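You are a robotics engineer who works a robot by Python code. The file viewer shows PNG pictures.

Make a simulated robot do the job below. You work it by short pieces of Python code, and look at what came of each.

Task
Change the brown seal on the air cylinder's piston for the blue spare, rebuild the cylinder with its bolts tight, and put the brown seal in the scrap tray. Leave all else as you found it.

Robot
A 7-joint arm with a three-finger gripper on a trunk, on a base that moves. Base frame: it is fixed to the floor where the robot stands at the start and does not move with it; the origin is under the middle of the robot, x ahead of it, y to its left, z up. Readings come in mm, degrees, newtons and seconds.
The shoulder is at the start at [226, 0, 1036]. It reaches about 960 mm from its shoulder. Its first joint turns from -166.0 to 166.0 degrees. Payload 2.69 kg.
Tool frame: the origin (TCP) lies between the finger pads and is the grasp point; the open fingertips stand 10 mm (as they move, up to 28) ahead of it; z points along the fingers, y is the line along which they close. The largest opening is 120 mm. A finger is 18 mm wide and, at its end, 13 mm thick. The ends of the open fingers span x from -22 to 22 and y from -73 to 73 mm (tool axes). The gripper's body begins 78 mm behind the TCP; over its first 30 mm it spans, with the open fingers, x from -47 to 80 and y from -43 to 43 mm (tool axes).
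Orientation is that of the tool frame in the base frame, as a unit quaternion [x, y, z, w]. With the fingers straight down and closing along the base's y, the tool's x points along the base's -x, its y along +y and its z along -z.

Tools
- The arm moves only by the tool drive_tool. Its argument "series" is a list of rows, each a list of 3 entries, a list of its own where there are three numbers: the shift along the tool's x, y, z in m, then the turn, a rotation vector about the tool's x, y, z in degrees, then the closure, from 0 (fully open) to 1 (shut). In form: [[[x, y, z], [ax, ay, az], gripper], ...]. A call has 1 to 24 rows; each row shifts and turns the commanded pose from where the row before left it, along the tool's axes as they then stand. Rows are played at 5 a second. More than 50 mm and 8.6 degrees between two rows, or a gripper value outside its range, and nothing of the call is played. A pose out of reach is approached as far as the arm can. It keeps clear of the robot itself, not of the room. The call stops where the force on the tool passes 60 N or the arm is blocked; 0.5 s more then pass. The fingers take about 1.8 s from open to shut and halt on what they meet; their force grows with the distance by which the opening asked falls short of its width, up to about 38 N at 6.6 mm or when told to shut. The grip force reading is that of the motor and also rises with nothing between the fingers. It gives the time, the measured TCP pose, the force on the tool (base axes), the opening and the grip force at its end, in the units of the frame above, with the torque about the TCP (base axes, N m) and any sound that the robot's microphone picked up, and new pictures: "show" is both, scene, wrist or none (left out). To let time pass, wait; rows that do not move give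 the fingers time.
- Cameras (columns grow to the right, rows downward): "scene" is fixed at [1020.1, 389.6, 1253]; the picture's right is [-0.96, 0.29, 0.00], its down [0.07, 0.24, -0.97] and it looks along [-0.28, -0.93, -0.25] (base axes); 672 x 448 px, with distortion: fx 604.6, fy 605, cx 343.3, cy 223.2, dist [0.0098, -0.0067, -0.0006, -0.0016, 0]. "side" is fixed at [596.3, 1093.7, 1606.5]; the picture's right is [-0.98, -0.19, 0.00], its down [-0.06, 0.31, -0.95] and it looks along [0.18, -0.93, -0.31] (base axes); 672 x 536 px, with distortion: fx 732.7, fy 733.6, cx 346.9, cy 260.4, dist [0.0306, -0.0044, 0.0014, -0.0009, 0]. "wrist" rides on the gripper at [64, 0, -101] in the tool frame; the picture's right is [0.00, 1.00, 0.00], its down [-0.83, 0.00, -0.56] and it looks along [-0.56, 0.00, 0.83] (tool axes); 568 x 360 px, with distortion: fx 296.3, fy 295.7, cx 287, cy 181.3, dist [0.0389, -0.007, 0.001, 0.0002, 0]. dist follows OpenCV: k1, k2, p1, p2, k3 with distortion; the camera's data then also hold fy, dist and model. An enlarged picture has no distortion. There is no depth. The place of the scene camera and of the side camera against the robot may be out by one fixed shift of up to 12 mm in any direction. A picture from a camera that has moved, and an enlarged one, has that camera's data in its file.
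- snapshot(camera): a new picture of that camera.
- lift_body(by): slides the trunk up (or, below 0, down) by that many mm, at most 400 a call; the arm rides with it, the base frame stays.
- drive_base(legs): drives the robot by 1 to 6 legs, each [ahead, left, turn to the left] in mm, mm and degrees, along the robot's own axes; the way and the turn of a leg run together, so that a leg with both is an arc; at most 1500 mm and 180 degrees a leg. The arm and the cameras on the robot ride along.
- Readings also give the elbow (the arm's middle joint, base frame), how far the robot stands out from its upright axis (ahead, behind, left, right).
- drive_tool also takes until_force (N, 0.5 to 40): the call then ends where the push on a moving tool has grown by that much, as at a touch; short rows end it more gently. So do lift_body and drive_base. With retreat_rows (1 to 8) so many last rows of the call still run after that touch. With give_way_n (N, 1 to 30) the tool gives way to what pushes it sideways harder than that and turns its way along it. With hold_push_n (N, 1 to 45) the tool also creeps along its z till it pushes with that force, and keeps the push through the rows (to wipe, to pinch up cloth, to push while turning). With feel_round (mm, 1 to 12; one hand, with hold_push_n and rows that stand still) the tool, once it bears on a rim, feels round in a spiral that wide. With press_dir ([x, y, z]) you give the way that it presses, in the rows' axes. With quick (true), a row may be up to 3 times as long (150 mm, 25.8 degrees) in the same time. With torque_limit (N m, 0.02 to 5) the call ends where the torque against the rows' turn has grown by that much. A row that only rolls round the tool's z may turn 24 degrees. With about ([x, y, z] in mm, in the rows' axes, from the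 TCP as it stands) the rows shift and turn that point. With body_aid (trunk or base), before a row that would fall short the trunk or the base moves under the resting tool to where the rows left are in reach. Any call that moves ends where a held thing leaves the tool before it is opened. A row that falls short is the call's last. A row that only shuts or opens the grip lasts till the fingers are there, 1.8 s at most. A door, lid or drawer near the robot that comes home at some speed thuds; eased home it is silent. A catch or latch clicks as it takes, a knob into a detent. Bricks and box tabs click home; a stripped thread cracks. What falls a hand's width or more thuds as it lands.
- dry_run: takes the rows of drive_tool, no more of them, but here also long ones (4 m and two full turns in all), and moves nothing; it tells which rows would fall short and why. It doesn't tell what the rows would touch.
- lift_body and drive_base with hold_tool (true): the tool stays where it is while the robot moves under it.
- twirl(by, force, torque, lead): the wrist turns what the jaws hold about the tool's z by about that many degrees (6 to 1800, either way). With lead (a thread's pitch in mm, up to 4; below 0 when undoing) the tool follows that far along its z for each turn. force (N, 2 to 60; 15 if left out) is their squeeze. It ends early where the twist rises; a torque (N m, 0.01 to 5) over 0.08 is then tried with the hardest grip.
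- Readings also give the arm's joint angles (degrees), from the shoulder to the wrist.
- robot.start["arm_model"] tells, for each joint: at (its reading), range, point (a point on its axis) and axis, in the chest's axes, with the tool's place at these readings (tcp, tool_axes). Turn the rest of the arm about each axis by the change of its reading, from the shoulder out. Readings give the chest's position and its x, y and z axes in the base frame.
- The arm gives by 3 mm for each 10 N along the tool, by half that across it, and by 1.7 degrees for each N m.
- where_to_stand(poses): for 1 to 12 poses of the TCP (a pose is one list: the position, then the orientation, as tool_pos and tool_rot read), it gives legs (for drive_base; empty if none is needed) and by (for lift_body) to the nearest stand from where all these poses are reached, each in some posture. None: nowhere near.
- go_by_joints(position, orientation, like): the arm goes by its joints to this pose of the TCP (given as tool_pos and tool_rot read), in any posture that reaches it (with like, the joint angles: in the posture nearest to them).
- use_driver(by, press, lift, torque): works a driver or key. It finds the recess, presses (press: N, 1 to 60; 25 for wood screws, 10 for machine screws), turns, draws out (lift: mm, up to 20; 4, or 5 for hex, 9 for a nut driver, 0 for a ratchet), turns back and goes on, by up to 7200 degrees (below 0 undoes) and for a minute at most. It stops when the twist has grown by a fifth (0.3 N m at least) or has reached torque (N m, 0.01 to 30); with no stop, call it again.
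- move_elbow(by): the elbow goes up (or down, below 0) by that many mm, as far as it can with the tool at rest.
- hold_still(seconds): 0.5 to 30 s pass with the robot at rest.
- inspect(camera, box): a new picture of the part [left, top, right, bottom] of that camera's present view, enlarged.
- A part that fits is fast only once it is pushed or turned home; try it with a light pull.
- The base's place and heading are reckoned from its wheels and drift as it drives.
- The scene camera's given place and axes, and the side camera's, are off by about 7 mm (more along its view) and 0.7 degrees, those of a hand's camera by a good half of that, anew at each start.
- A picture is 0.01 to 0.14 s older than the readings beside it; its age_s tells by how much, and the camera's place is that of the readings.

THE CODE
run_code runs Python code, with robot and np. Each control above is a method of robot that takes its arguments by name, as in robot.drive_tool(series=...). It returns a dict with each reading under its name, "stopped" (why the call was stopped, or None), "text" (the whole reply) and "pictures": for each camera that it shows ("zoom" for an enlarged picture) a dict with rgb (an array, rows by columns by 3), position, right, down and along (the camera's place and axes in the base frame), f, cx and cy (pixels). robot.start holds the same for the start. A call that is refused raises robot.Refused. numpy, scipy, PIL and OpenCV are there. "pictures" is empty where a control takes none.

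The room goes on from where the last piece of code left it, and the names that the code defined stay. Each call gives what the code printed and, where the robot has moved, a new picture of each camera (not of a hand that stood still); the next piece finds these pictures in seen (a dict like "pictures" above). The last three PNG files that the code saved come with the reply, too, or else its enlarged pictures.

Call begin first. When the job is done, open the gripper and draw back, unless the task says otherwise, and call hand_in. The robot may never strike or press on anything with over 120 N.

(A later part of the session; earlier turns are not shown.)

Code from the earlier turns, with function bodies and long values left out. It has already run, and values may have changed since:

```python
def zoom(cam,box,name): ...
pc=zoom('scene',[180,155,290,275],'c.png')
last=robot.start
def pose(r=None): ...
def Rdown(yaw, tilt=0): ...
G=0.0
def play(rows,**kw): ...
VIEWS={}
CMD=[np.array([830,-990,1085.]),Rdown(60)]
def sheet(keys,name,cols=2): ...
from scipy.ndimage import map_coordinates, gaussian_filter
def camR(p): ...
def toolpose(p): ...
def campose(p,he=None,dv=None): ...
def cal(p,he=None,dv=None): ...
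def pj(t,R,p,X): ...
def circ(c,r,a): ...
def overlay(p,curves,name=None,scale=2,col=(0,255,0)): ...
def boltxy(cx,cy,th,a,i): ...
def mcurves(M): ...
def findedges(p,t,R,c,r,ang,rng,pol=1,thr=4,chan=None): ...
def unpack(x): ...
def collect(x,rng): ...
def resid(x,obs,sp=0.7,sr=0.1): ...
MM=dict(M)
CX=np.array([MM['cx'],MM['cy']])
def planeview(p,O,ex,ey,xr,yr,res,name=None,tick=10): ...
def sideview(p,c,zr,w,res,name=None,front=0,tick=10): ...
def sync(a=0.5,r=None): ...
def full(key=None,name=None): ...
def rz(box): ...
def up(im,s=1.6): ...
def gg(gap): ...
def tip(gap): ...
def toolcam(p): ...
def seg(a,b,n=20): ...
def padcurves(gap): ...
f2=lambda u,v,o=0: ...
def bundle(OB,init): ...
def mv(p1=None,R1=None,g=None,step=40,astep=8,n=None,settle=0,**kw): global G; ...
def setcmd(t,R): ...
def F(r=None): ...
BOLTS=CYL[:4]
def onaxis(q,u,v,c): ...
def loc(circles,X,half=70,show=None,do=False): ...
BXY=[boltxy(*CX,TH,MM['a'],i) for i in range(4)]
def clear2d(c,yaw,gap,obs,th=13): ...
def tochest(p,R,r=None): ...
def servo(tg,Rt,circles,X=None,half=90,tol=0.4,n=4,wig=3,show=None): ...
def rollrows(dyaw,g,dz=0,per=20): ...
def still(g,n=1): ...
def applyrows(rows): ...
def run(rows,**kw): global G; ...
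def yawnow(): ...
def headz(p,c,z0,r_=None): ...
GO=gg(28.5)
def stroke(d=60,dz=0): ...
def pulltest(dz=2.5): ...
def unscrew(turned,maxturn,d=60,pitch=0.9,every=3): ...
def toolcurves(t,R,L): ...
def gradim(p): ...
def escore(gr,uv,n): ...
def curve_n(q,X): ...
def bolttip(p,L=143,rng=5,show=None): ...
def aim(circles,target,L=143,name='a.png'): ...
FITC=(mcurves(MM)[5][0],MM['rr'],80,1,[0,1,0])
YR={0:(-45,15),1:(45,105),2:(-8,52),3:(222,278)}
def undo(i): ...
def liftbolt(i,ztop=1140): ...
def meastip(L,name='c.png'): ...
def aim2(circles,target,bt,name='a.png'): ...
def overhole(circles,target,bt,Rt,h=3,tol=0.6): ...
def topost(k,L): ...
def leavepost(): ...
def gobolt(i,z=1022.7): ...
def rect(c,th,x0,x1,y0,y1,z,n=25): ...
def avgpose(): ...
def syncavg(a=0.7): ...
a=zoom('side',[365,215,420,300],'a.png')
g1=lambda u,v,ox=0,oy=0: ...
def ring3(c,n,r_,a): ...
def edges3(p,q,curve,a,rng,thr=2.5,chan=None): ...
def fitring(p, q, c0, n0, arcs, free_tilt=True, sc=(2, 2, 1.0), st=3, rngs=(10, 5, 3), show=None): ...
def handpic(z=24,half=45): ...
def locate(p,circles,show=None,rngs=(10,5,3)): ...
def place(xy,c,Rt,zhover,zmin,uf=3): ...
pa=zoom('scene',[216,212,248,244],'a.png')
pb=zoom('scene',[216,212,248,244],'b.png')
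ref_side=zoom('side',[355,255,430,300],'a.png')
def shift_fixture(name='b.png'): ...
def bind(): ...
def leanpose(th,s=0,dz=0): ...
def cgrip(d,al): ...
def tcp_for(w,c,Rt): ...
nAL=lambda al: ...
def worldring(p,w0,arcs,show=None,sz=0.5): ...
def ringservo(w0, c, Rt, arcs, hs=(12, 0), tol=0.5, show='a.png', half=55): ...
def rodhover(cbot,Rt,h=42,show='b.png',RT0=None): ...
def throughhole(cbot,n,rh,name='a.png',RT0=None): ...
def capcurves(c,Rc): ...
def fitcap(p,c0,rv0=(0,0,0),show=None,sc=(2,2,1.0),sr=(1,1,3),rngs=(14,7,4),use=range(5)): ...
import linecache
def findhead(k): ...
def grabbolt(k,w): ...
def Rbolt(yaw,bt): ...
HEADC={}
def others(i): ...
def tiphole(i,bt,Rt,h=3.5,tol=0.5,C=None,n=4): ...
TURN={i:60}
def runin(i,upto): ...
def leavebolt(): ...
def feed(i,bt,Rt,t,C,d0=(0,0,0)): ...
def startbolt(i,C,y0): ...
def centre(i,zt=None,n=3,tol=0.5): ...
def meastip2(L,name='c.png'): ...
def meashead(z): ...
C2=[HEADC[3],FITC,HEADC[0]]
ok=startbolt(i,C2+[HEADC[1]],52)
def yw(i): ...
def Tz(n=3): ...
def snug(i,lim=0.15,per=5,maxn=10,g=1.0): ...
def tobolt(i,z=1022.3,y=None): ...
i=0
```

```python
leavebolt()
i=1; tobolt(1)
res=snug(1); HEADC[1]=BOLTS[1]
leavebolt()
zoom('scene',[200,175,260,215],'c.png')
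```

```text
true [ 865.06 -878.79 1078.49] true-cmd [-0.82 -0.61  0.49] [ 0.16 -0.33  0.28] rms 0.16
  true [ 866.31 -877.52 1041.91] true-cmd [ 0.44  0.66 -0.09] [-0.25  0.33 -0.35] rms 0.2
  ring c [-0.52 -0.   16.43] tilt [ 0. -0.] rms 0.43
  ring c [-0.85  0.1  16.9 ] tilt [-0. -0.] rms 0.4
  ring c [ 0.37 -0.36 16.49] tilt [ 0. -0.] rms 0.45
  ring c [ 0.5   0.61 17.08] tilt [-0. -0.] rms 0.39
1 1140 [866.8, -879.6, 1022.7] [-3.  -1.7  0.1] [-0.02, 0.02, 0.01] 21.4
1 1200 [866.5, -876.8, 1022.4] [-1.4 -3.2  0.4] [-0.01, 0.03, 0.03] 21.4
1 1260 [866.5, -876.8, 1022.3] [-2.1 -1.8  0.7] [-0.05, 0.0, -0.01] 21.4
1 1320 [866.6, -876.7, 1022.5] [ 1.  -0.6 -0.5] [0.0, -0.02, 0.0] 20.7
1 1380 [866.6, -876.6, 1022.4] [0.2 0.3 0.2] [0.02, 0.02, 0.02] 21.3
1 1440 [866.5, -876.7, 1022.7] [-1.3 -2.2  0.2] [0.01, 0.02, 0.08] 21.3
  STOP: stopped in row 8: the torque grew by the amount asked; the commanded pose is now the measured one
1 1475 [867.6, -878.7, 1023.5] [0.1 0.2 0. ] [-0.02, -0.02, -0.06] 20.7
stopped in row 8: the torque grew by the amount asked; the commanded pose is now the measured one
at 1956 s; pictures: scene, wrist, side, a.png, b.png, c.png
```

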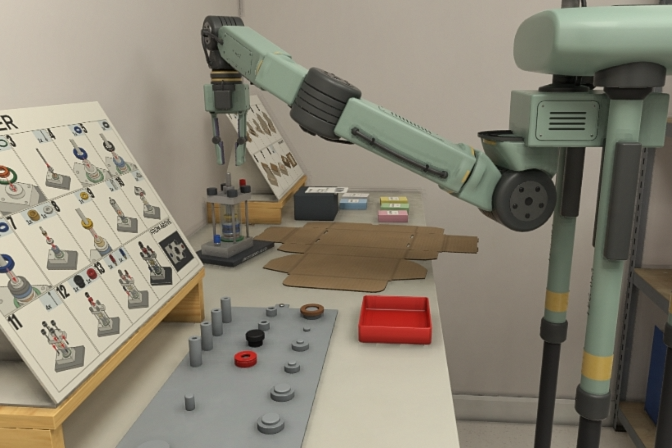

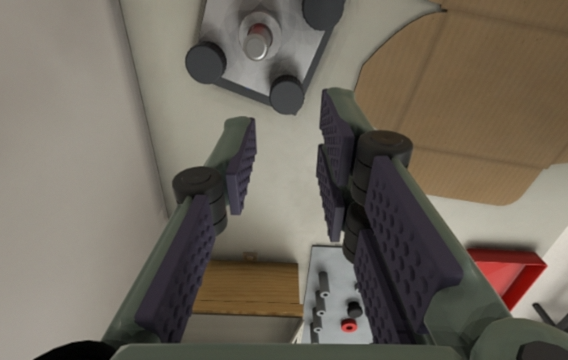

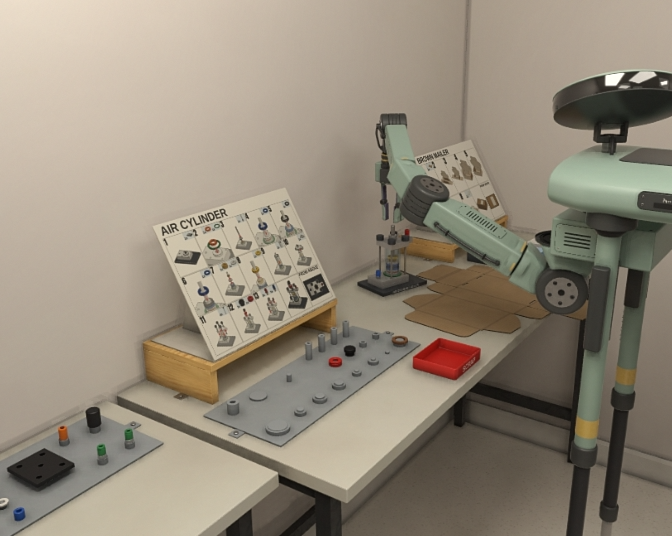

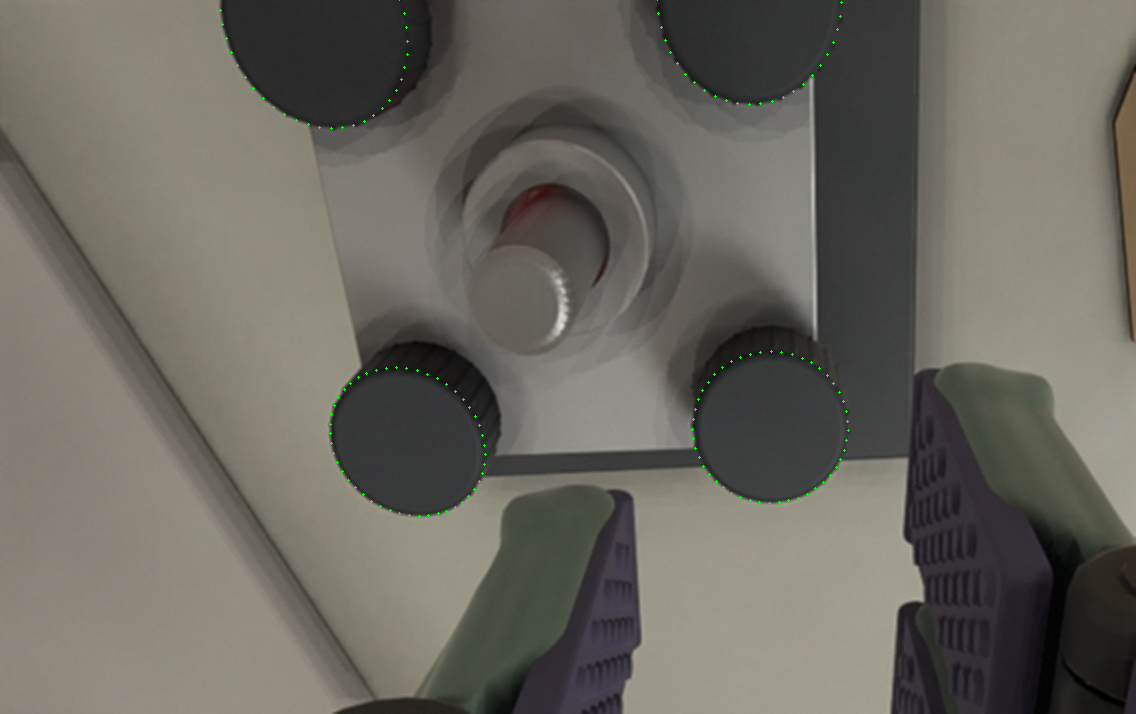

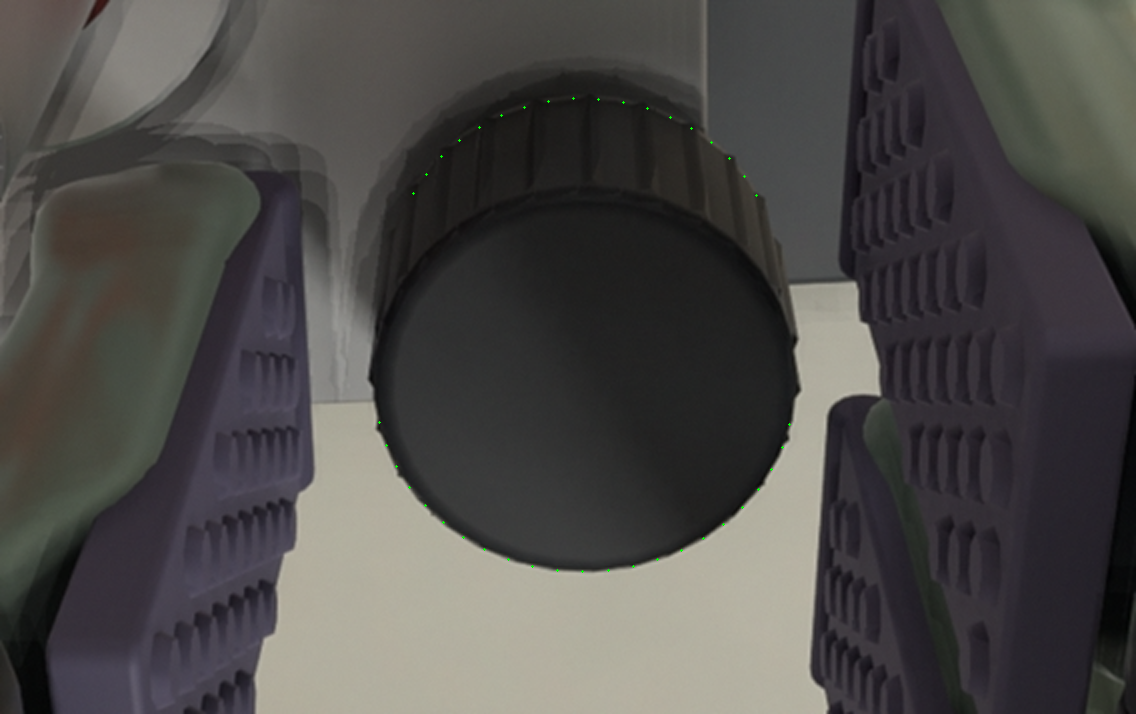

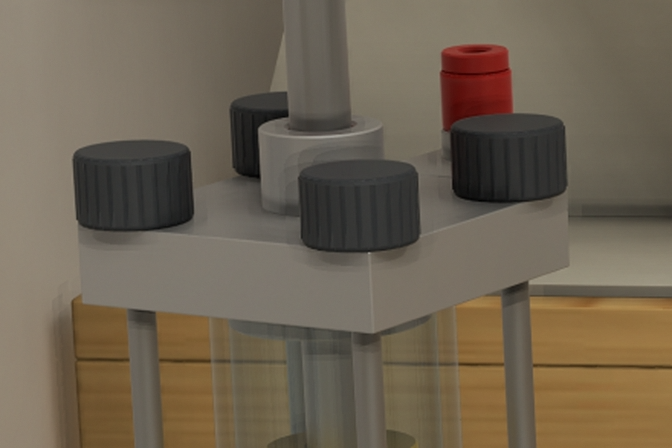

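```python
assert res
mv([845,-885,1088],Rdown(135)); mv([850,-915,1088],Rdown(200))
i=3; tobolt(3)
res=snug(3); HEADC[3]=BOLTS[3]
run(still(GO,3))
zoom('scene',[200,175,260,215],'c.png')
```

```text
true [ 871.83 -951.51 1079.45] true-cmd [ 1.53 -0.32  1.45] [0.2  0.18 0.2 ] rms 0.35
  true [ 869.77 -951.2  1040.83] true-cmd [-0.52 -0.02 -1.17] [-0.02 -0.34  0.12] rms 0.32
  ring c [-0.26 -0.02 17.08] tilt [-0.  0.] rms 0.34
3 1140 [870.9, -951.0, 1022.3] [0.2 1.2 0.2] [-0.01, -0.03, 0.01] 21.1
3 1190 [870.7, -951.3, 1022.7] [ 0.1 -0.4 -0.3] [0.01, -0.02, 0.02] 21.1
3 1240 [872.0, -951.7, 1022.4] [-1.7  2.2 -1.9] [-0.05, -0.01, -0.03] 20.6
3 1290 [870.2, -950.7, 1022.6] [-1.1  1.6 -0.4] [-0.11, 0.02, 0.03] 21.3
3 1340 [870.2, -950.7, 1022.9] [ 1.1 -0.8  2.5] [0.02, -0.02, 0.02] 21.3
3 1390 [869.2, -951.7, 1022.4] [ 0.   0.3 -0.5] [0.02, 0.0, 0.07] 20.4
3 1440 [869.1, -951.7, 1022.1] [-1.5  1.   0.2] [0.01, -0.1, 0.02] 21.2
  STOP: stopped in row 9: the torque grew by the amount asked; the commanded pose is now the measured one
3 1475 [869.2, -951.6, 1022.9] [0.  0.  1.5] [-0.04, -0.05, -0.13] 21.2
stopped in row 9: the torque grew by the amount asked; the commanded pose is now the measured one
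at 2014 s; pictures: scene, wrist, side, a.png, b.png, c.png
```

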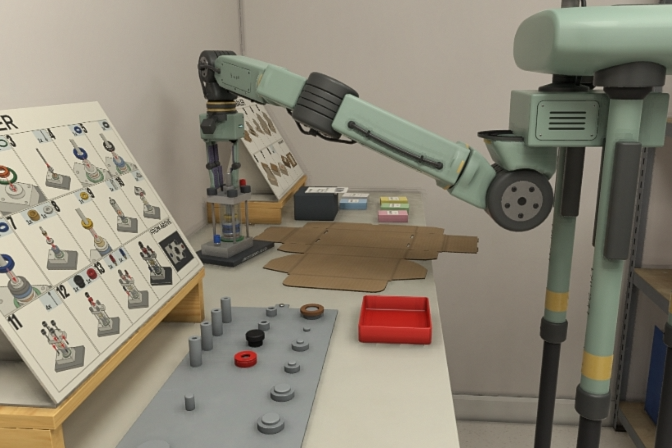

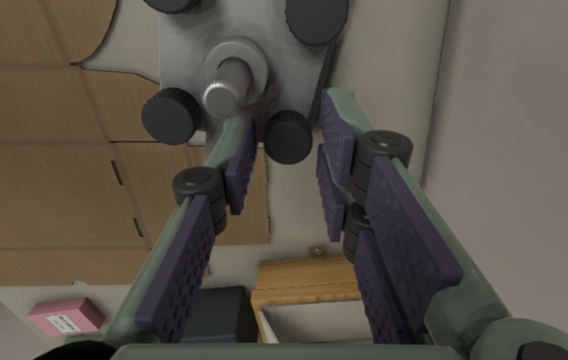

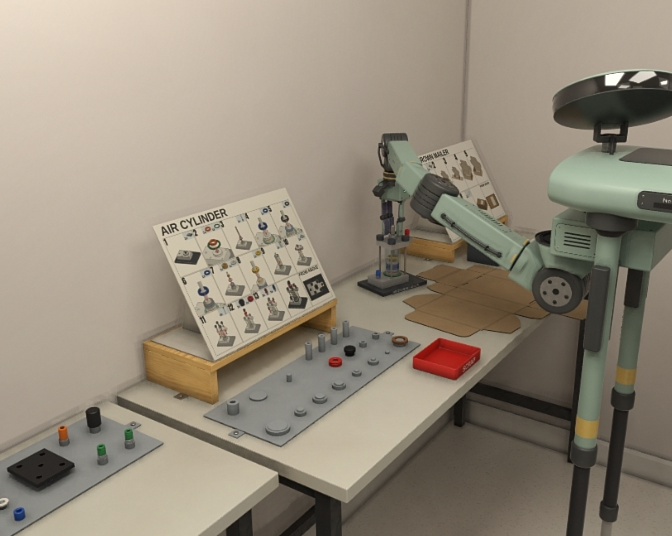

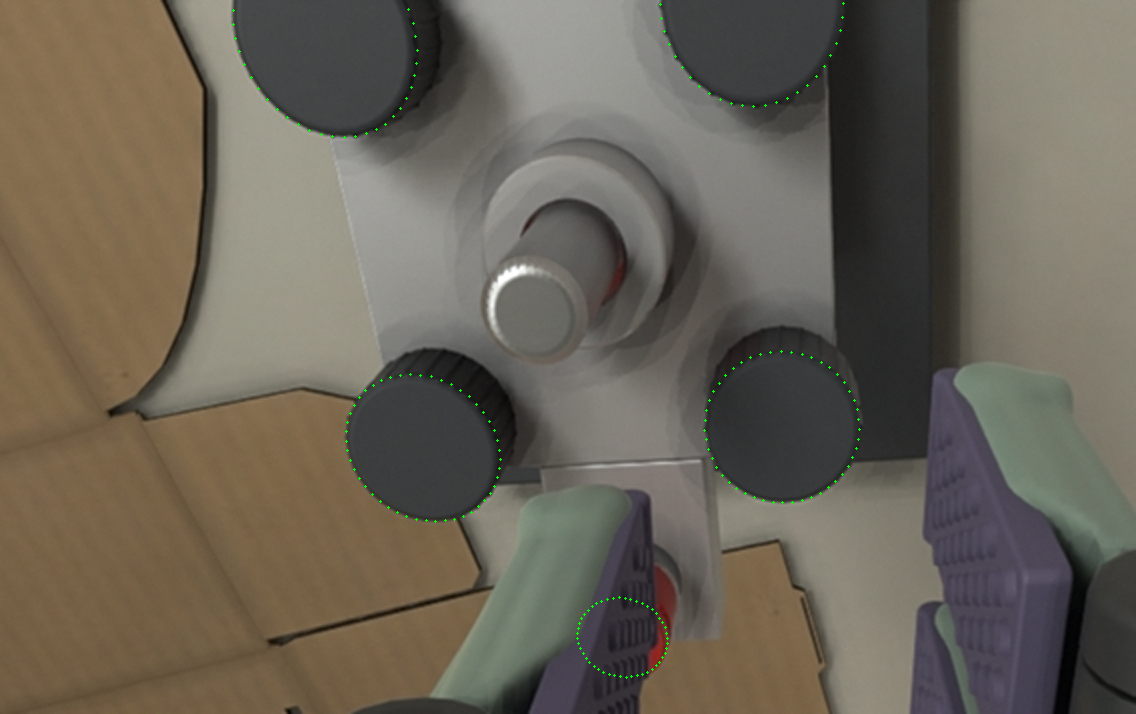

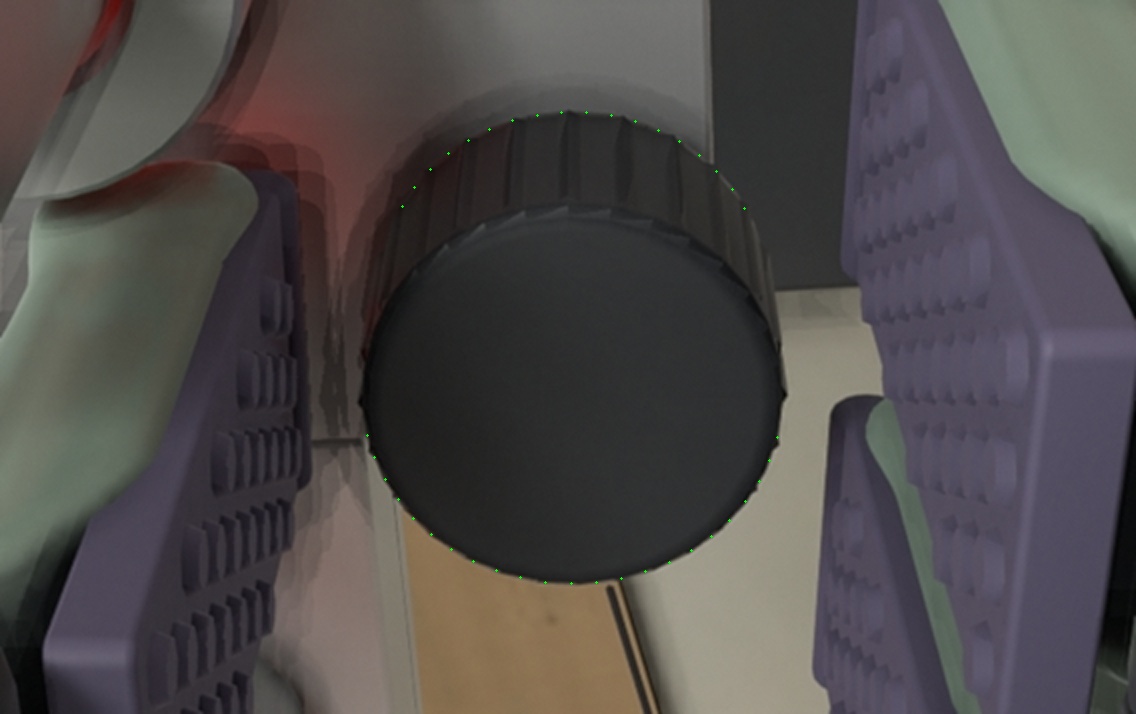

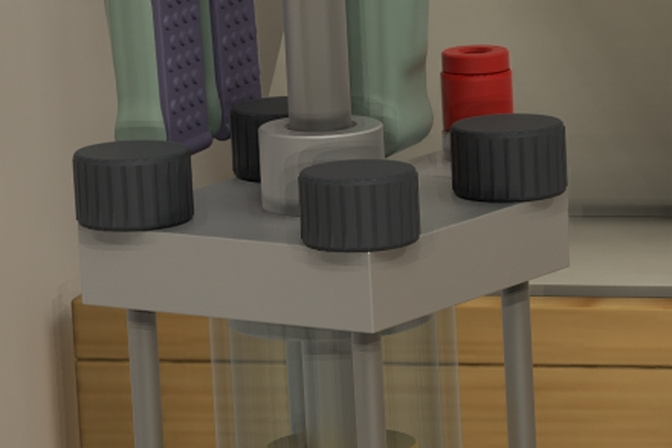

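```python
def myaw(r=None):
    R=pose(r)[1]; return np.degrees(np.arctan2(-R[1,0],-R[0,0]))
def creep(i,tmax=0.45,step=1.5,nmax=24):
    run(still(GO,2)+rollrows(YR[i][1]-3-yw(i),GO)+still(GO,2)+still(1.0,4))
    t0=Tz(); y0=myaw(); tot=0; print('start',t0,F(),last['finger_gap'])
    for k in range(nmax):
        r=run(rollrows(-step,1.0)+still(1.0,2)); tot+=step
        tz=(r['ft_torque'][2]+Tz(2)*2)/3
        print(' cmd',tot,'meas',round((y0-myaw()+180)%360-180,2),'T',round(tz,3),F(),last['finger_gap'])
        if r['stopped'] or tz>tmax: break
    return tz
tz=creep(3,0.4)
```

```text
start 0.02666666666666667 [-0.61  0.39 -0.25] 21.1
 cmd 1.5 meas 1.46 T 0.067 [ 0.16 -0.32  0.21] 21.1
 cmd 3.0 meas 2.76 T 0.073 [ 0.03 -0.52 -0.08] 21.1
 cmd 4.5 meas 4.38 T 0.113 [ 0.15 -0.48  0.18] 21.1
 cmd 6.0 meas 5.75 T 0.057 [ 0.36 -0.16 -0.07] 21.1
 cmd 7.5 meas 7.46 T 0.107 [-0.22  0.47  0.08] 21.1
 cmd 9.0 meas 8.84 T 0.077 [ 0.49 -0.25 -0.18] 21.1
 cmd 10.5 meas 10.38 T 0.103 [-0.17  0.39  0.05] 21.1
 cmd 12.0 meas 11.85 T 0.077 [ 0.14  0.17 -0.17] 21.1
 cmd 13.5 meas 13.47 T 0.107 [-0.43  0.3  -0.09] 21.1
 cmd 15.0 meas 14.94 T 0.067 [ 0.38 -0.79 -0.09] 21.1
 cmd 16.5 meas 16.41 T 0.113 [-0.12 -0.24  0.36] 21.1
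 cmd 18.0 meas 17.81 T 0.08 [ 0.11  0.21 -0.22] 21.1
 cmd 19.5 meas 19.27 T 0.09 [-0.15 -0.05 -0.24] 21.1
 cmd 21.0 meas 20.77 T 0.103 [-0.38 -0.18 -0.32] 21.1
 cmd 22.5 meas 22.48 T 0.12 [-0.57 -0.13  0.36] 21.1
 cmd 24.0 meas 23.88 T 0.083 [ 0.06 -0.37  0.  ] 21.1
 cmd 25.5 meas 25.37 T 0.127 [0.12 0.28 0.28] 21.1
 cmd 27.0 meas 26.87 T 0.057 [-0.18  0.41  0.16] 21.1
 cmd 28.5 meas 28.3 T 0.127 [ 0.29 -0.18  0.02] 21.1
 cmd 30.0 meas 29.95 T -0.033 [-0.09 -0.87  0.07] 20.8
 cmd 31.5 meas 31.49 T 0.07 [-0.57 -2.98  0.12] 20.8
 cmd 33.0 meas 32.82 T 0.08 [-0.87 -2.26 -0.04] 20.8
 cmd 34.5 meas 34.26 T 0.093 [ 0.28 -0.09  0.42] 20.8
 cmd 36.0 meas 36.11 T 0.077 [ 0.06 -0.14 -0.1 ] 20.8
at 2049 s; pictures: scene, wrist, side
```

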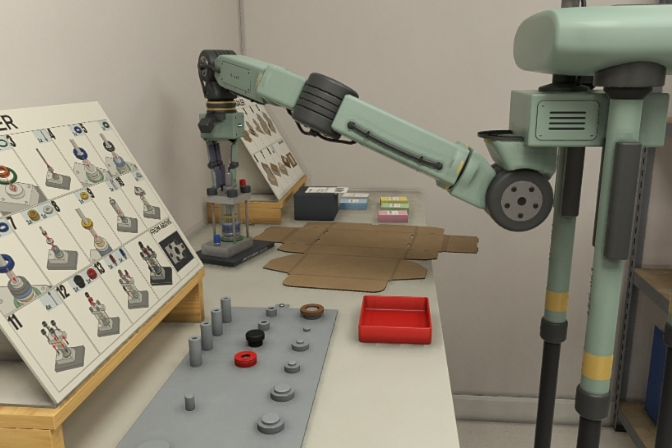

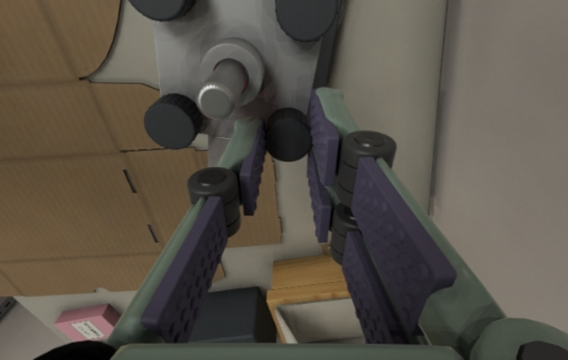

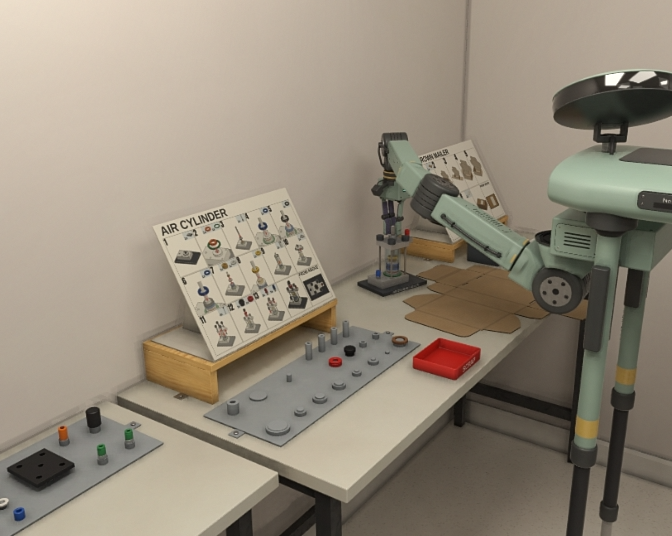

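```python
TURN[3]+=36
print(yw(3))
def knurl():
    p=robot.inspect(camera='wrist',box=[258,104,320,143])['pictures']['zoom']
    im=np.asarray(p['rgb'],float); return np.clip((im-10)*2.8,0,255).astype(np.uint8)
ims=[knurl()]
for k in range(3):
    r=run(rollrows(-3,1.0)+still(1.0,1)); print(r['ft_torque'],r['finger_gap']); ims.append(knurl()); TURN[3]+=3
from PIL import Image
h=ims[0].shape[0]
Image.fromarray(np.vstack([im[:int(h*0.62)] for im in ims])).save('a.png')
```

```text
235.0
[0.01, 0.0, 0.26] 20.4
[0.02, 0.05, 0.19] 20.4
[0.01, 0.04, 0.27] 20.4
at 2051 s; pictures: scene, wrist, side, a.png
```

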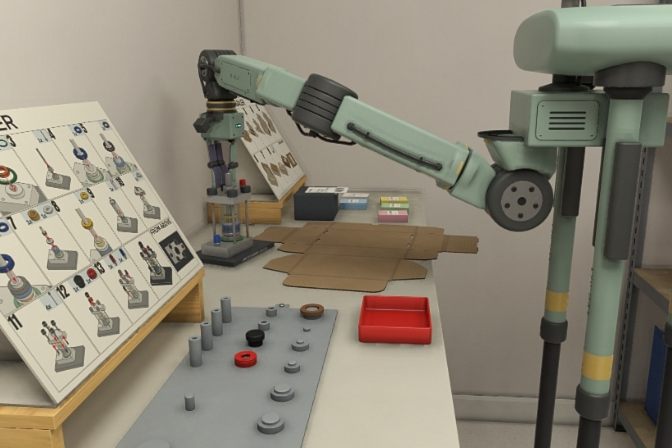

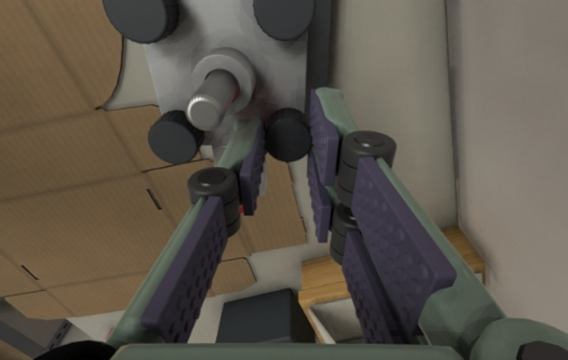

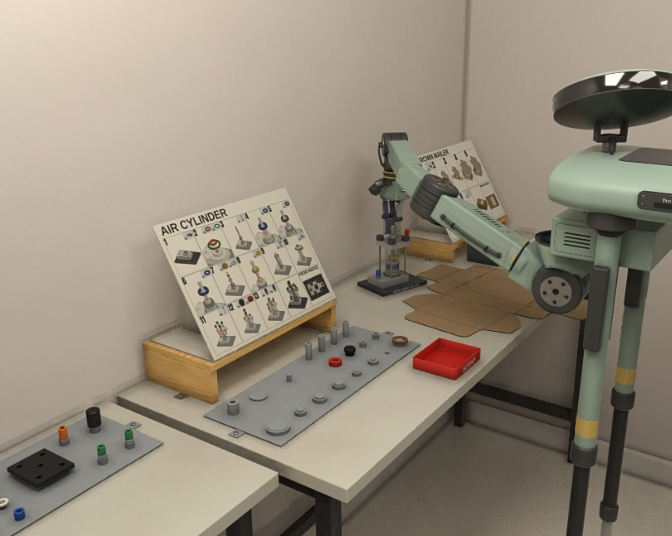

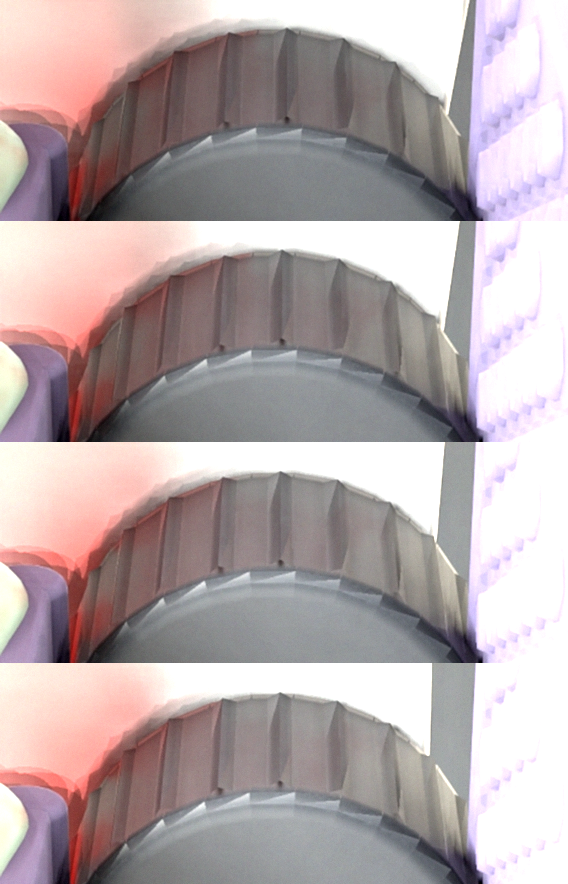

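```python
run(still(GO,3))
for k,v in VIEWS.items():
    print(k,np.round(v['position']),v['rgb'].shape,round(v['f']))
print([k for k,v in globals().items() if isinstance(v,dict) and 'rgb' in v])
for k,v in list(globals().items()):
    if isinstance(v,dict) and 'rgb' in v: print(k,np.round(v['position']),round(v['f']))
print(MM)
```

```text
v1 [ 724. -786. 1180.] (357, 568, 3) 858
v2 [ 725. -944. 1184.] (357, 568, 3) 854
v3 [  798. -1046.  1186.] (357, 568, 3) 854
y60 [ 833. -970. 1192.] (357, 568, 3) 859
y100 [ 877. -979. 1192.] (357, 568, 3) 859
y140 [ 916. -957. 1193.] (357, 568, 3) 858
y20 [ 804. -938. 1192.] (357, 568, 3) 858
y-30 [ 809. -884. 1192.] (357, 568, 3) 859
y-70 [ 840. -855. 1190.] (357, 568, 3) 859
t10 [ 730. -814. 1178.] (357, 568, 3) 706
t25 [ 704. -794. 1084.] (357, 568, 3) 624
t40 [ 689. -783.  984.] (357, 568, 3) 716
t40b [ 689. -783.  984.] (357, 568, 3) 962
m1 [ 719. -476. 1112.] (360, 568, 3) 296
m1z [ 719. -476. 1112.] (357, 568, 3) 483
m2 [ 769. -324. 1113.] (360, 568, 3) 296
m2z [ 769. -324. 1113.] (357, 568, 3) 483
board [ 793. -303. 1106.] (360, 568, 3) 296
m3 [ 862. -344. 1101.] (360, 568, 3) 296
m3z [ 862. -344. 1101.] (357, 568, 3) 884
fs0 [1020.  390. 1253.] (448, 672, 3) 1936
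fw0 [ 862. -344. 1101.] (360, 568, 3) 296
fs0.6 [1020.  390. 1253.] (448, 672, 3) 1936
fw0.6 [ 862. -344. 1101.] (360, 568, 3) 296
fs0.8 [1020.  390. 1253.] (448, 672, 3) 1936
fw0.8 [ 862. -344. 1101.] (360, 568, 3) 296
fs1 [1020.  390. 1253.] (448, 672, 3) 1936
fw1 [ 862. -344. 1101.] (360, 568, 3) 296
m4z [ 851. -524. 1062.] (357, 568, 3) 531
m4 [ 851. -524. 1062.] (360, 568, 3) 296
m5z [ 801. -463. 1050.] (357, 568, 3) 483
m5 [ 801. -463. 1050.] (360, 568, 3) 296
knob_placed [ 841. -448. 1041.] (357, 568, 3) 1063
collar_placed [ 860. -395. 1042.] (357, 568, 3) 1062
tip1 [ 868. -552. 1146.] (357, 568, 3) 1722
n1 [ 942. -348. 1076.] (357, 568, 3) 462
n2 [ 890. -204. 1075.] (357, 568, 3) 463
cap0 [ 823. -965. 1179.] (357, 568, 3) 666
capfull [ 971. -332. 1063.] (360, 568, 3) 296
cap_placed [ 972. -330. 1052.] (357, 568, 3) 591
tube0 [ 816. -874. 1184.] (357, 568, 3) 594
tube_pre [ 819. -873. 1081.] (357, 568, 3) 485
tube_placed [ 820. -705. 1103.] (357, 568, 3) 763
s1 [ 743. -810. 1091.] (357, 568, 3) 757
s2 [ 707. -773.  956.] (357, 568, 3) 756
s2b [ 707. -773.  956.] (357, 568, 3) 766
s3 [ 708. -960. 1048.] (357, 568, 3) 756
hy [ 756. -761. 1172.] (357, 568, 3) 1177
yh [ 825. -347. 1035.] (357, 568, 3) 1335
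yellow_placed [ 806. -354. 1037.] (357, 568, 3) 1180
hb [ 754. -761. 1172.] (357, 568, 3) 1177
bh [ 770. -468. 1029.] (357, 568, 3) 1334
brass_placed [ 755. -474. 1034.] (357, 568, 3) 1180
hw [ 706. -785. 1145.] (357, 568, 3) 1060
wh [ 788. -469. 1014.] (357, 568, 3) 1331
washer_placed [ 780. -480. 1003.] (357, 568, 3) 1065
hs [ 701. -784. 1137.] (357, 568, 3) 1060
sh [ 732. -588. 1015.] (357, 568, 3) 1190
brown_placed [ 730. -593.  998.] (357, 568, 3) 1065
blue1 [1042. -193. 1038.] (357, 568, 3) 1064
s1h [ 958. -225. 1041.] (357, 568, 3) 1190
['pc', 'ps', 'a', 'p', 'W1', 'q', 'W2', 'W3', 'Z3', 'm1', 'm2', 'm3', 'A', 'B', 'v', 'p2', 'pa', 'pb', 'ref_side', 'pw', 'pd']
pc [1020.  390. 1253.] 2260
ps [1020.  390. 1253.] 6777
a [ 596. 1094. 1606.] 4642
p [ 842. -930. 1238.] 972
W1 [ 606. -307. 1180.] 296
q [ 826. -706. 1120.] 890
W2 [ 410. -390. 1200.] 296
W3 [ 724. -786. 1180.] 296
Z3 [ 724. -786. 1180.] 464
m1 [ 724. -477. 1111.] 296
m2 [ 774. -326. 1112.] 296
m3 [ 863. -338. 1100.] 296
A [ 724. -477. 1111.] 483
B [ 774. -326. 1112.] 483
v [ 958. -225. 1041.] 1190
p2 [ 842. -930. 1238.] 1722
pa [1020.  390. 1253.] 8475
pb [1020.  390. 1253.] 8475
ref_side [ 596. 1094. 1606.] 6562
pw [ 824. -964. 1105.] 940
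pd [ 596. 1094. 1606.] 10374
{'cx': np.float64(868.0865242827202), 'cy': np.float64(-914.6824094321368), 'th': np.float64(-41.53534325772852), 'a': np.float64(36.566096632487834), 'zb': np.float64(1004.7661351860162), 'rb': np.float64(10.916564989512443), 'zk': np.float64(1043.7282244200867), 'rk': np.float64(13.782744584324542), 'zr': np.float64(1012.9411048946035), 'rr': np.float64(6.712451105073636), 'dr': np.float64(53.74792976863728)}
at 2052 s; pictures: scene, wrist, side
```

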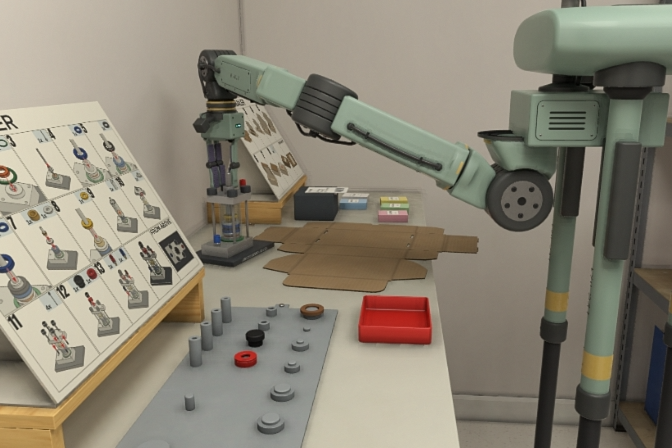

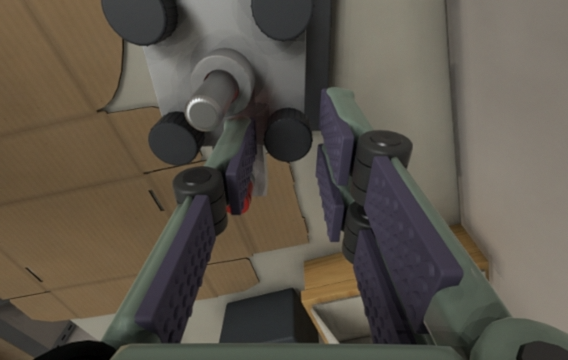

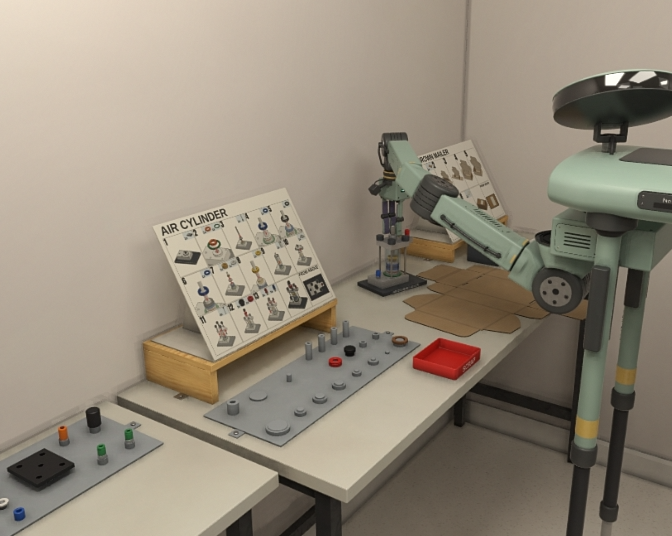

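```python
leavebolt()
L=[pc,a,ref_side,VIEWS['fs0'],pa,pb]
from PIL import Image
W=Image.new('RGB',(672*3,540*2))
for k,v in enumerate(L):
    W.paste(Image.fromarray(np.asarray(v['rgb'],np.uint8)),((k%3)*672,(k//3)*540)); print(v['cx'],v['cy'],v['along'])
W.save('a.png')
```

```text
740.1 254.5 [-0.28 -0.93 -0.25]
46.9 287.0 [ 0.18 -0.93 -0.31]
-72.6 115.7 [ 0.18 -0.93 -0.31]
509.1 131.8 [-0.28 -0.93 -0.25]
1894.1 156.9 [-0.28 -0.93 -0.25]
1894.1 156.9 [-0.28 -0.93 -0.25]
at 2055 s; pictures: scene, wrist, side
```

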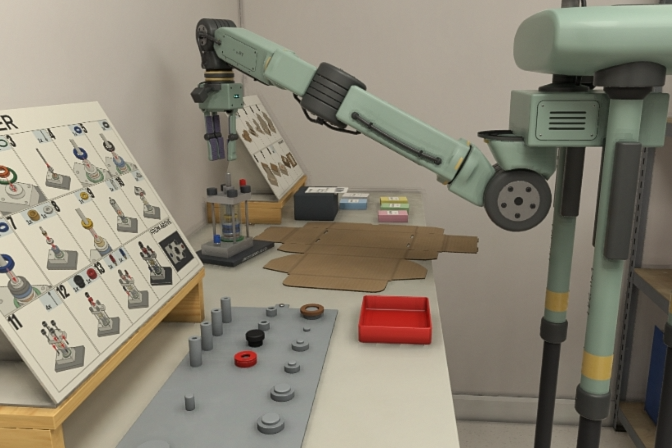

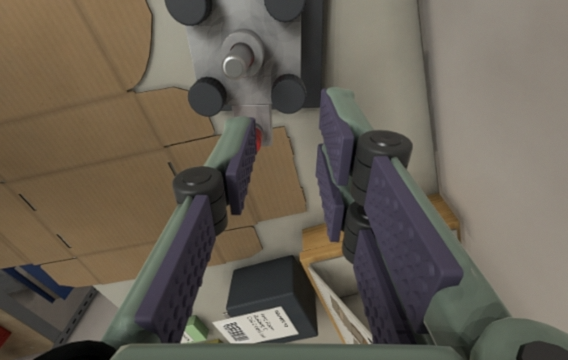

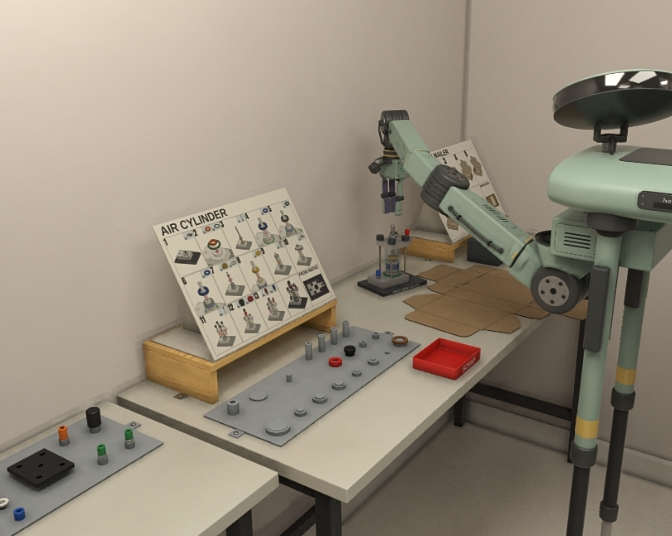

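```python
import os; print(os.getcwd())
W.resize((1344,720),Image.LANCZOS).save('b.png')
```

```text
/workdir/runs/start0
at 2055 s; pictures: b.png
```

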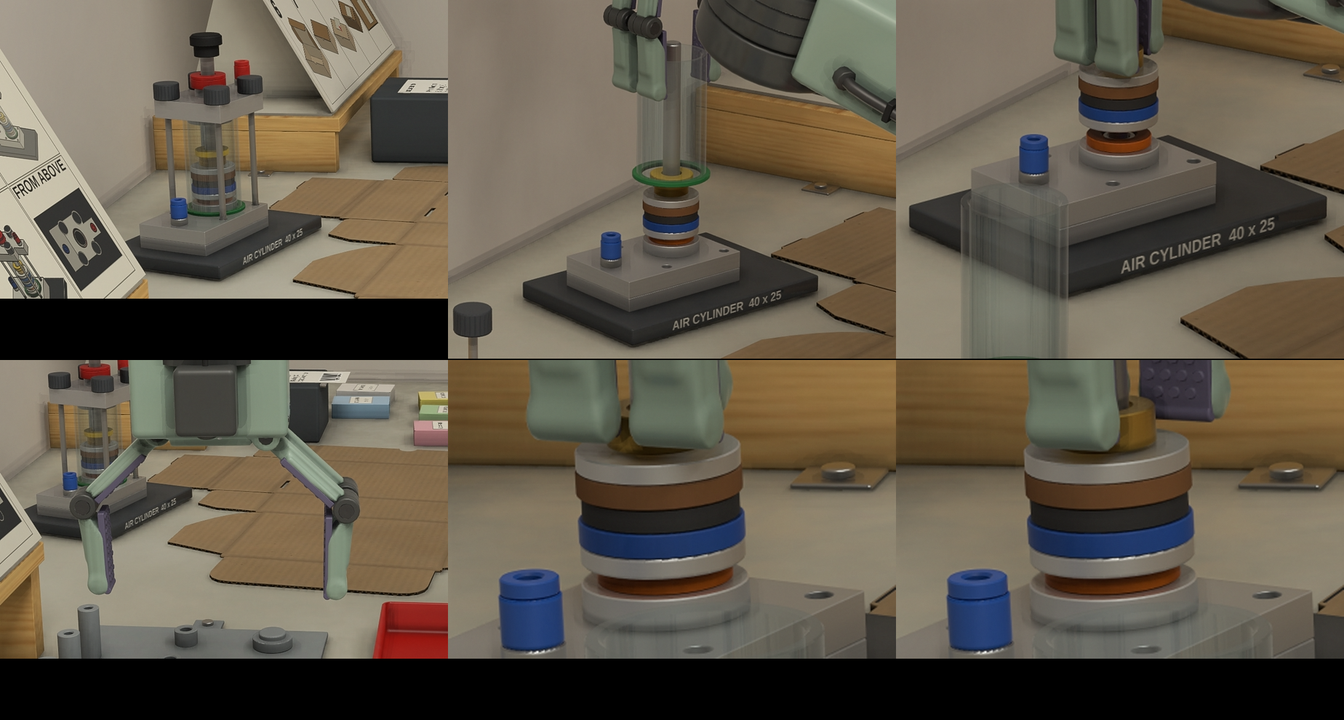

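```python
import re,cv2
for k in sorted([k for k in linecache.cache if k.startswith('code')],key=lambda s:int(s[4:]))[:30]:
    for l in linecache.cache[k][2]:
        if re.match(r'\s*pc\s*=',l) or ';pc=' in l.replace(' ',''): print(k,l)
def warpto(src,dst):
    s=dst['f']/src['f']; M=np.array([[s,0,dst['cx']-s*src['cx']],[0,s,dst['cy']-s*src['cy']]])
    return cv2.warpAffine(np.asarray(src['rgb'],np.float32),M,dst['rgb'].shape[1::-1],flags=cv2.INTER_CUBIC)
now=robot.inspect(camera='scene',box=[146,155,326,275])['pictures']['zoom']; print(now['f'],now['cx'],now['cy'],pc['f'],pc['cx'],pc['cy'])
A_=np.asarray(pc['rgb'],np.float32); B_=warpto(now,pc)
crop=lambda im:cv2.resize(np.clip(im[90:190,215:415],0,255).astype(np.uint8),None,fx=4,fy=4,interpolation=cv2.INTER_CUBIC)
Image.fromarray(np.vstack([crop(A_),crop(B_)])).save('a.png')
```

```text
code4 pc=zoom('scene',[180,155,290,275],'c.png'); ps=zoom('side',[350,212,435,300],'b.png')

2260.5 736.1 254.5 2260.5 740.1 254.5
at 2055 s; pictures: a.png
```

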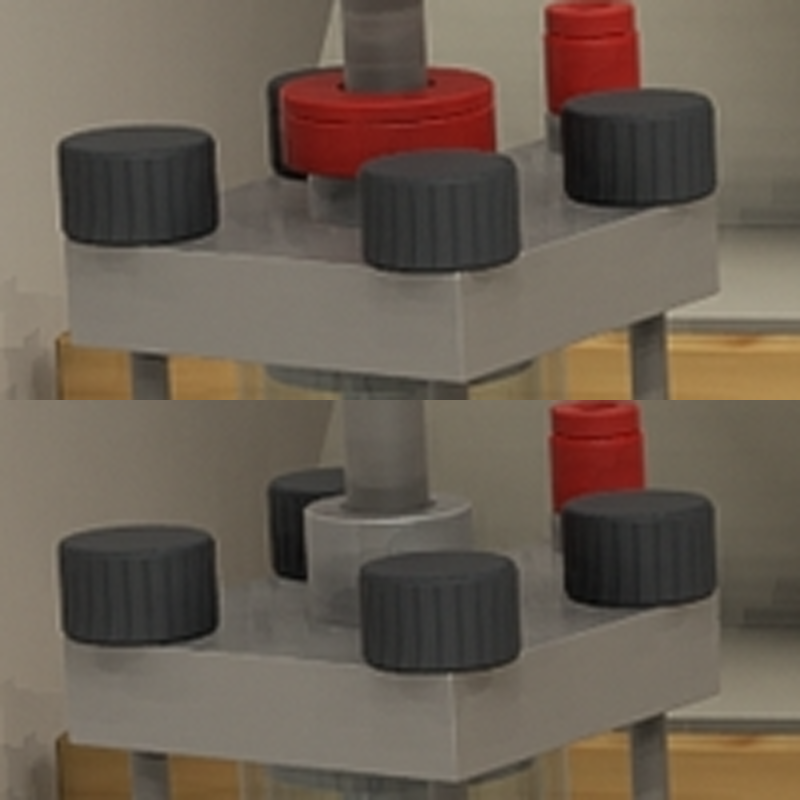

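```python
def edgerow(im,x0,x1,y0,y1):
    g=np.asarray(im,float).mean(2)[y0:y1,x0:x1]; out=[]
    for c_ in g.T:
        a_,b_=c_[:2].mean(),c_[-2:].mean(); f=np.clip((c_-a_)/(b_-a_),-0.3,1.3); out.append(y1-f.sum())
    return np.mean(out)
X=lambda u:215+u//4; Y=lambda v:90+v//4
SP={'b0 top':(X(110),X(170),Y(108),Y(146)),'b0 bot':(X(115),X(170),Y(226),Y(264)),
    'b1 bot':(X(410),X(455),Y(252),Y(290)),'b2 top':(X(650),X(685),Y(72),Y(112)),'b2 bot':(X(610),X(665),Y(186),Y(224)),
    'b3 top':(X(278),X(296),Y(54),Y(96)),'shelf':(X(735),X(790),Y(296),Y(324))}
def compare():
    now=robot.inspect(camera='scene',box=[180,155,290,275])['pictures']['zoom']
    for k,b in SP.items(): print(k,'lower than at first by',round((edgerow(now['rgb'],*b)-edgerow(pc['rgb'],*b))/1.68,3),'mm')
    return now
now=compare(); print(now['cx']); now=compare()
```

```text
b0 top lower than at first by -0.038 mm
b0 bot lower than at first by 0.029 mm
b1 bot lower than at first by 0.072 mm
b2 top lower than at first by 0.107 mm
b2 bot lower than at first by 0.012 mm
b3 top lower than at first by 1.399 mm
shelf lower than at first by 0.035 mm
740.1
b0 top lower than at first by -0.042 mm
b0 bot lower than at first by 0.007 mm
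b1 bot lower than at first by 0.07 mm
b2 top lower than at first by 0.111 mm
b2 bot lower than at first by 0.011 mm
b3 top lower than at first by 1.355 mm
shelf lower than at first by 0.019 mm
at 2055 s; pictures: 2070_zoom.png, 2071_zoom.png
```

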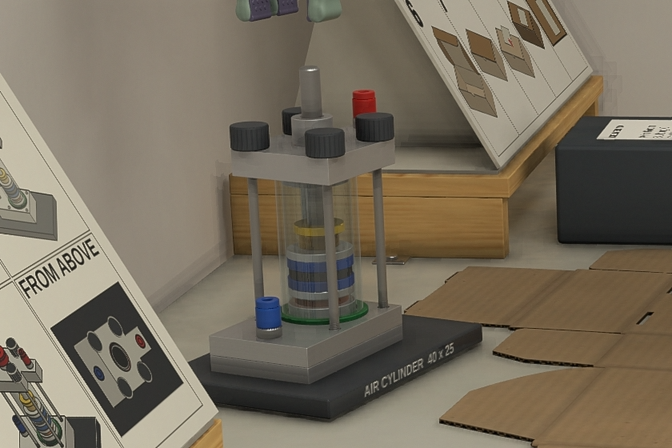

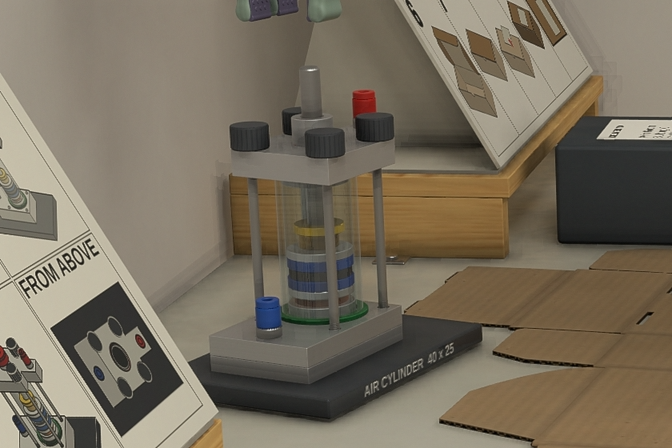

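```python
def kphase(hc):
    p=robot.inspect(camera='wrist',box=[254,104,322,147])['pictures']['zoom']; p['tp'],p['tR']=pose(); q=toolcam(p)
    g=gaussian_filter(np.asarray(p['rgb'],float).mean(2),1.0); a_=np.radians(np.linspace(-37.5,37.5,150,endpoint=False)); v=0
    for dz in np.linspace(4,10,7):
        uv=pj(q['position'],camR(q),q,ring3(hc+[0,0,dz],[0,0,1.],10.9,a_)); v=v+map_coordinates(g,[uv[:,1],uv[:,0]],order=1)
    v=v-np.polyval(np.polyfit(a_,v,3),a_); z=np.sum(v*np.hanning(len(v))*np.exp(-24j*a_))
    return -np.degrees(np.angle(z))/24
def tighten(i,tmax=0.36,step=3,nmax=12,y0=None):
    run(still(GO,2)+rollrows((y0 or YR[i][1]-2)-yw(i),GO)+still(GO,2)+still(1.0,4))
    t,R=avgpose(); p=handpic(22,42)
    hc,_=fitring(p,toolcam(p),[0,0,t[2]-1004.8],[0,0,1],[(10.9,0.5,125,235,None),(10.9,13.5,-55,55,None)],free_tilt=False,sc=(2,2,0.3),rngs=(24,10,4))
    ph=kphase(hc); slip=0; tot=0
    for k in range(nmax):
        r=run(rollrows(-step,1.0)); tot+=step; tz=r['ft_torque'][2]
        p1=kphase(hc); d=(p1-ph+9.5)%15-9.5; slip-=d; ph=p1
        print('  hand',tot,'slip',round(slip,1),'bolt',round(tot-slip,1),'T',tz,'gap',r['finger_gap'])
        if r['stopped'] or tz>tmax: break
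    return tot-slip,tz
TURN[3]=1485
tobolt(3)
print(tighten(3))
```

```text
true [ 870.22 -951.13 1078.44] true-cmd [-0.08  0.05  0.44] [0.26 0.05 0.34] rms 0.31
  true [ 870.21 -950.54 1043.12] true-cmd [-0.09  0.64  1.12] [-0.22  0.22 -0.23] rms 0.4
  ring c [-0.34 -0.67 16.69] tilt [-0. -0.] rms 0.29
  ring c [-0.38 -0.69 16.83] tilt [-0. -0.] rms 0.26
  ring c [ 0.06  0.19 16.97] tilt [-0.  0.] rms 0.25
  ring c [-0.01  0.28 16.75] tilt [ 0. -0.] rms 0.3
  hand 3 slip 2.3 bolt 0.7 T 0.23 gap 20.8
  hand 6 slip 4.3 bolt 1.7 T 0.26 gap 21.2
  hand 9 slip 5.9 bolt 3.1 T 0.22 gap 21.2
  hand 12 slip 7.6 bolt 4.4 T 0.2 gap 21.2
  hand 15 slip 9.4 bolt 5.6 T 0.13 gap 21.1
  hand 18 slip 12.0 bolt 6.0 T 0.12 gap 21.1
  hand 21 slip 14.8 bolt 6.2 T 0.19 gap 21.1
  hand 24 slip 17.5 bolt 6.5 T 0.21 gap 20.2
  hand 27 slip 18.2 bolt 8.8 T 0.27 gap 20.2
  hand 30 slip 18.4 bolt 11.6 T 0.27 gap 20.2
  hand 33 slip 18.5 bolt 14.5 T 0.26 gap 20.2
  hand 36 slip 18.5 bolt 17.5 T 0.29 gap 20.2
(np.float64(17.461431714503156), 0.29)
at 2072 s; pictures: scene, wrist, side, a.png, b.png
```

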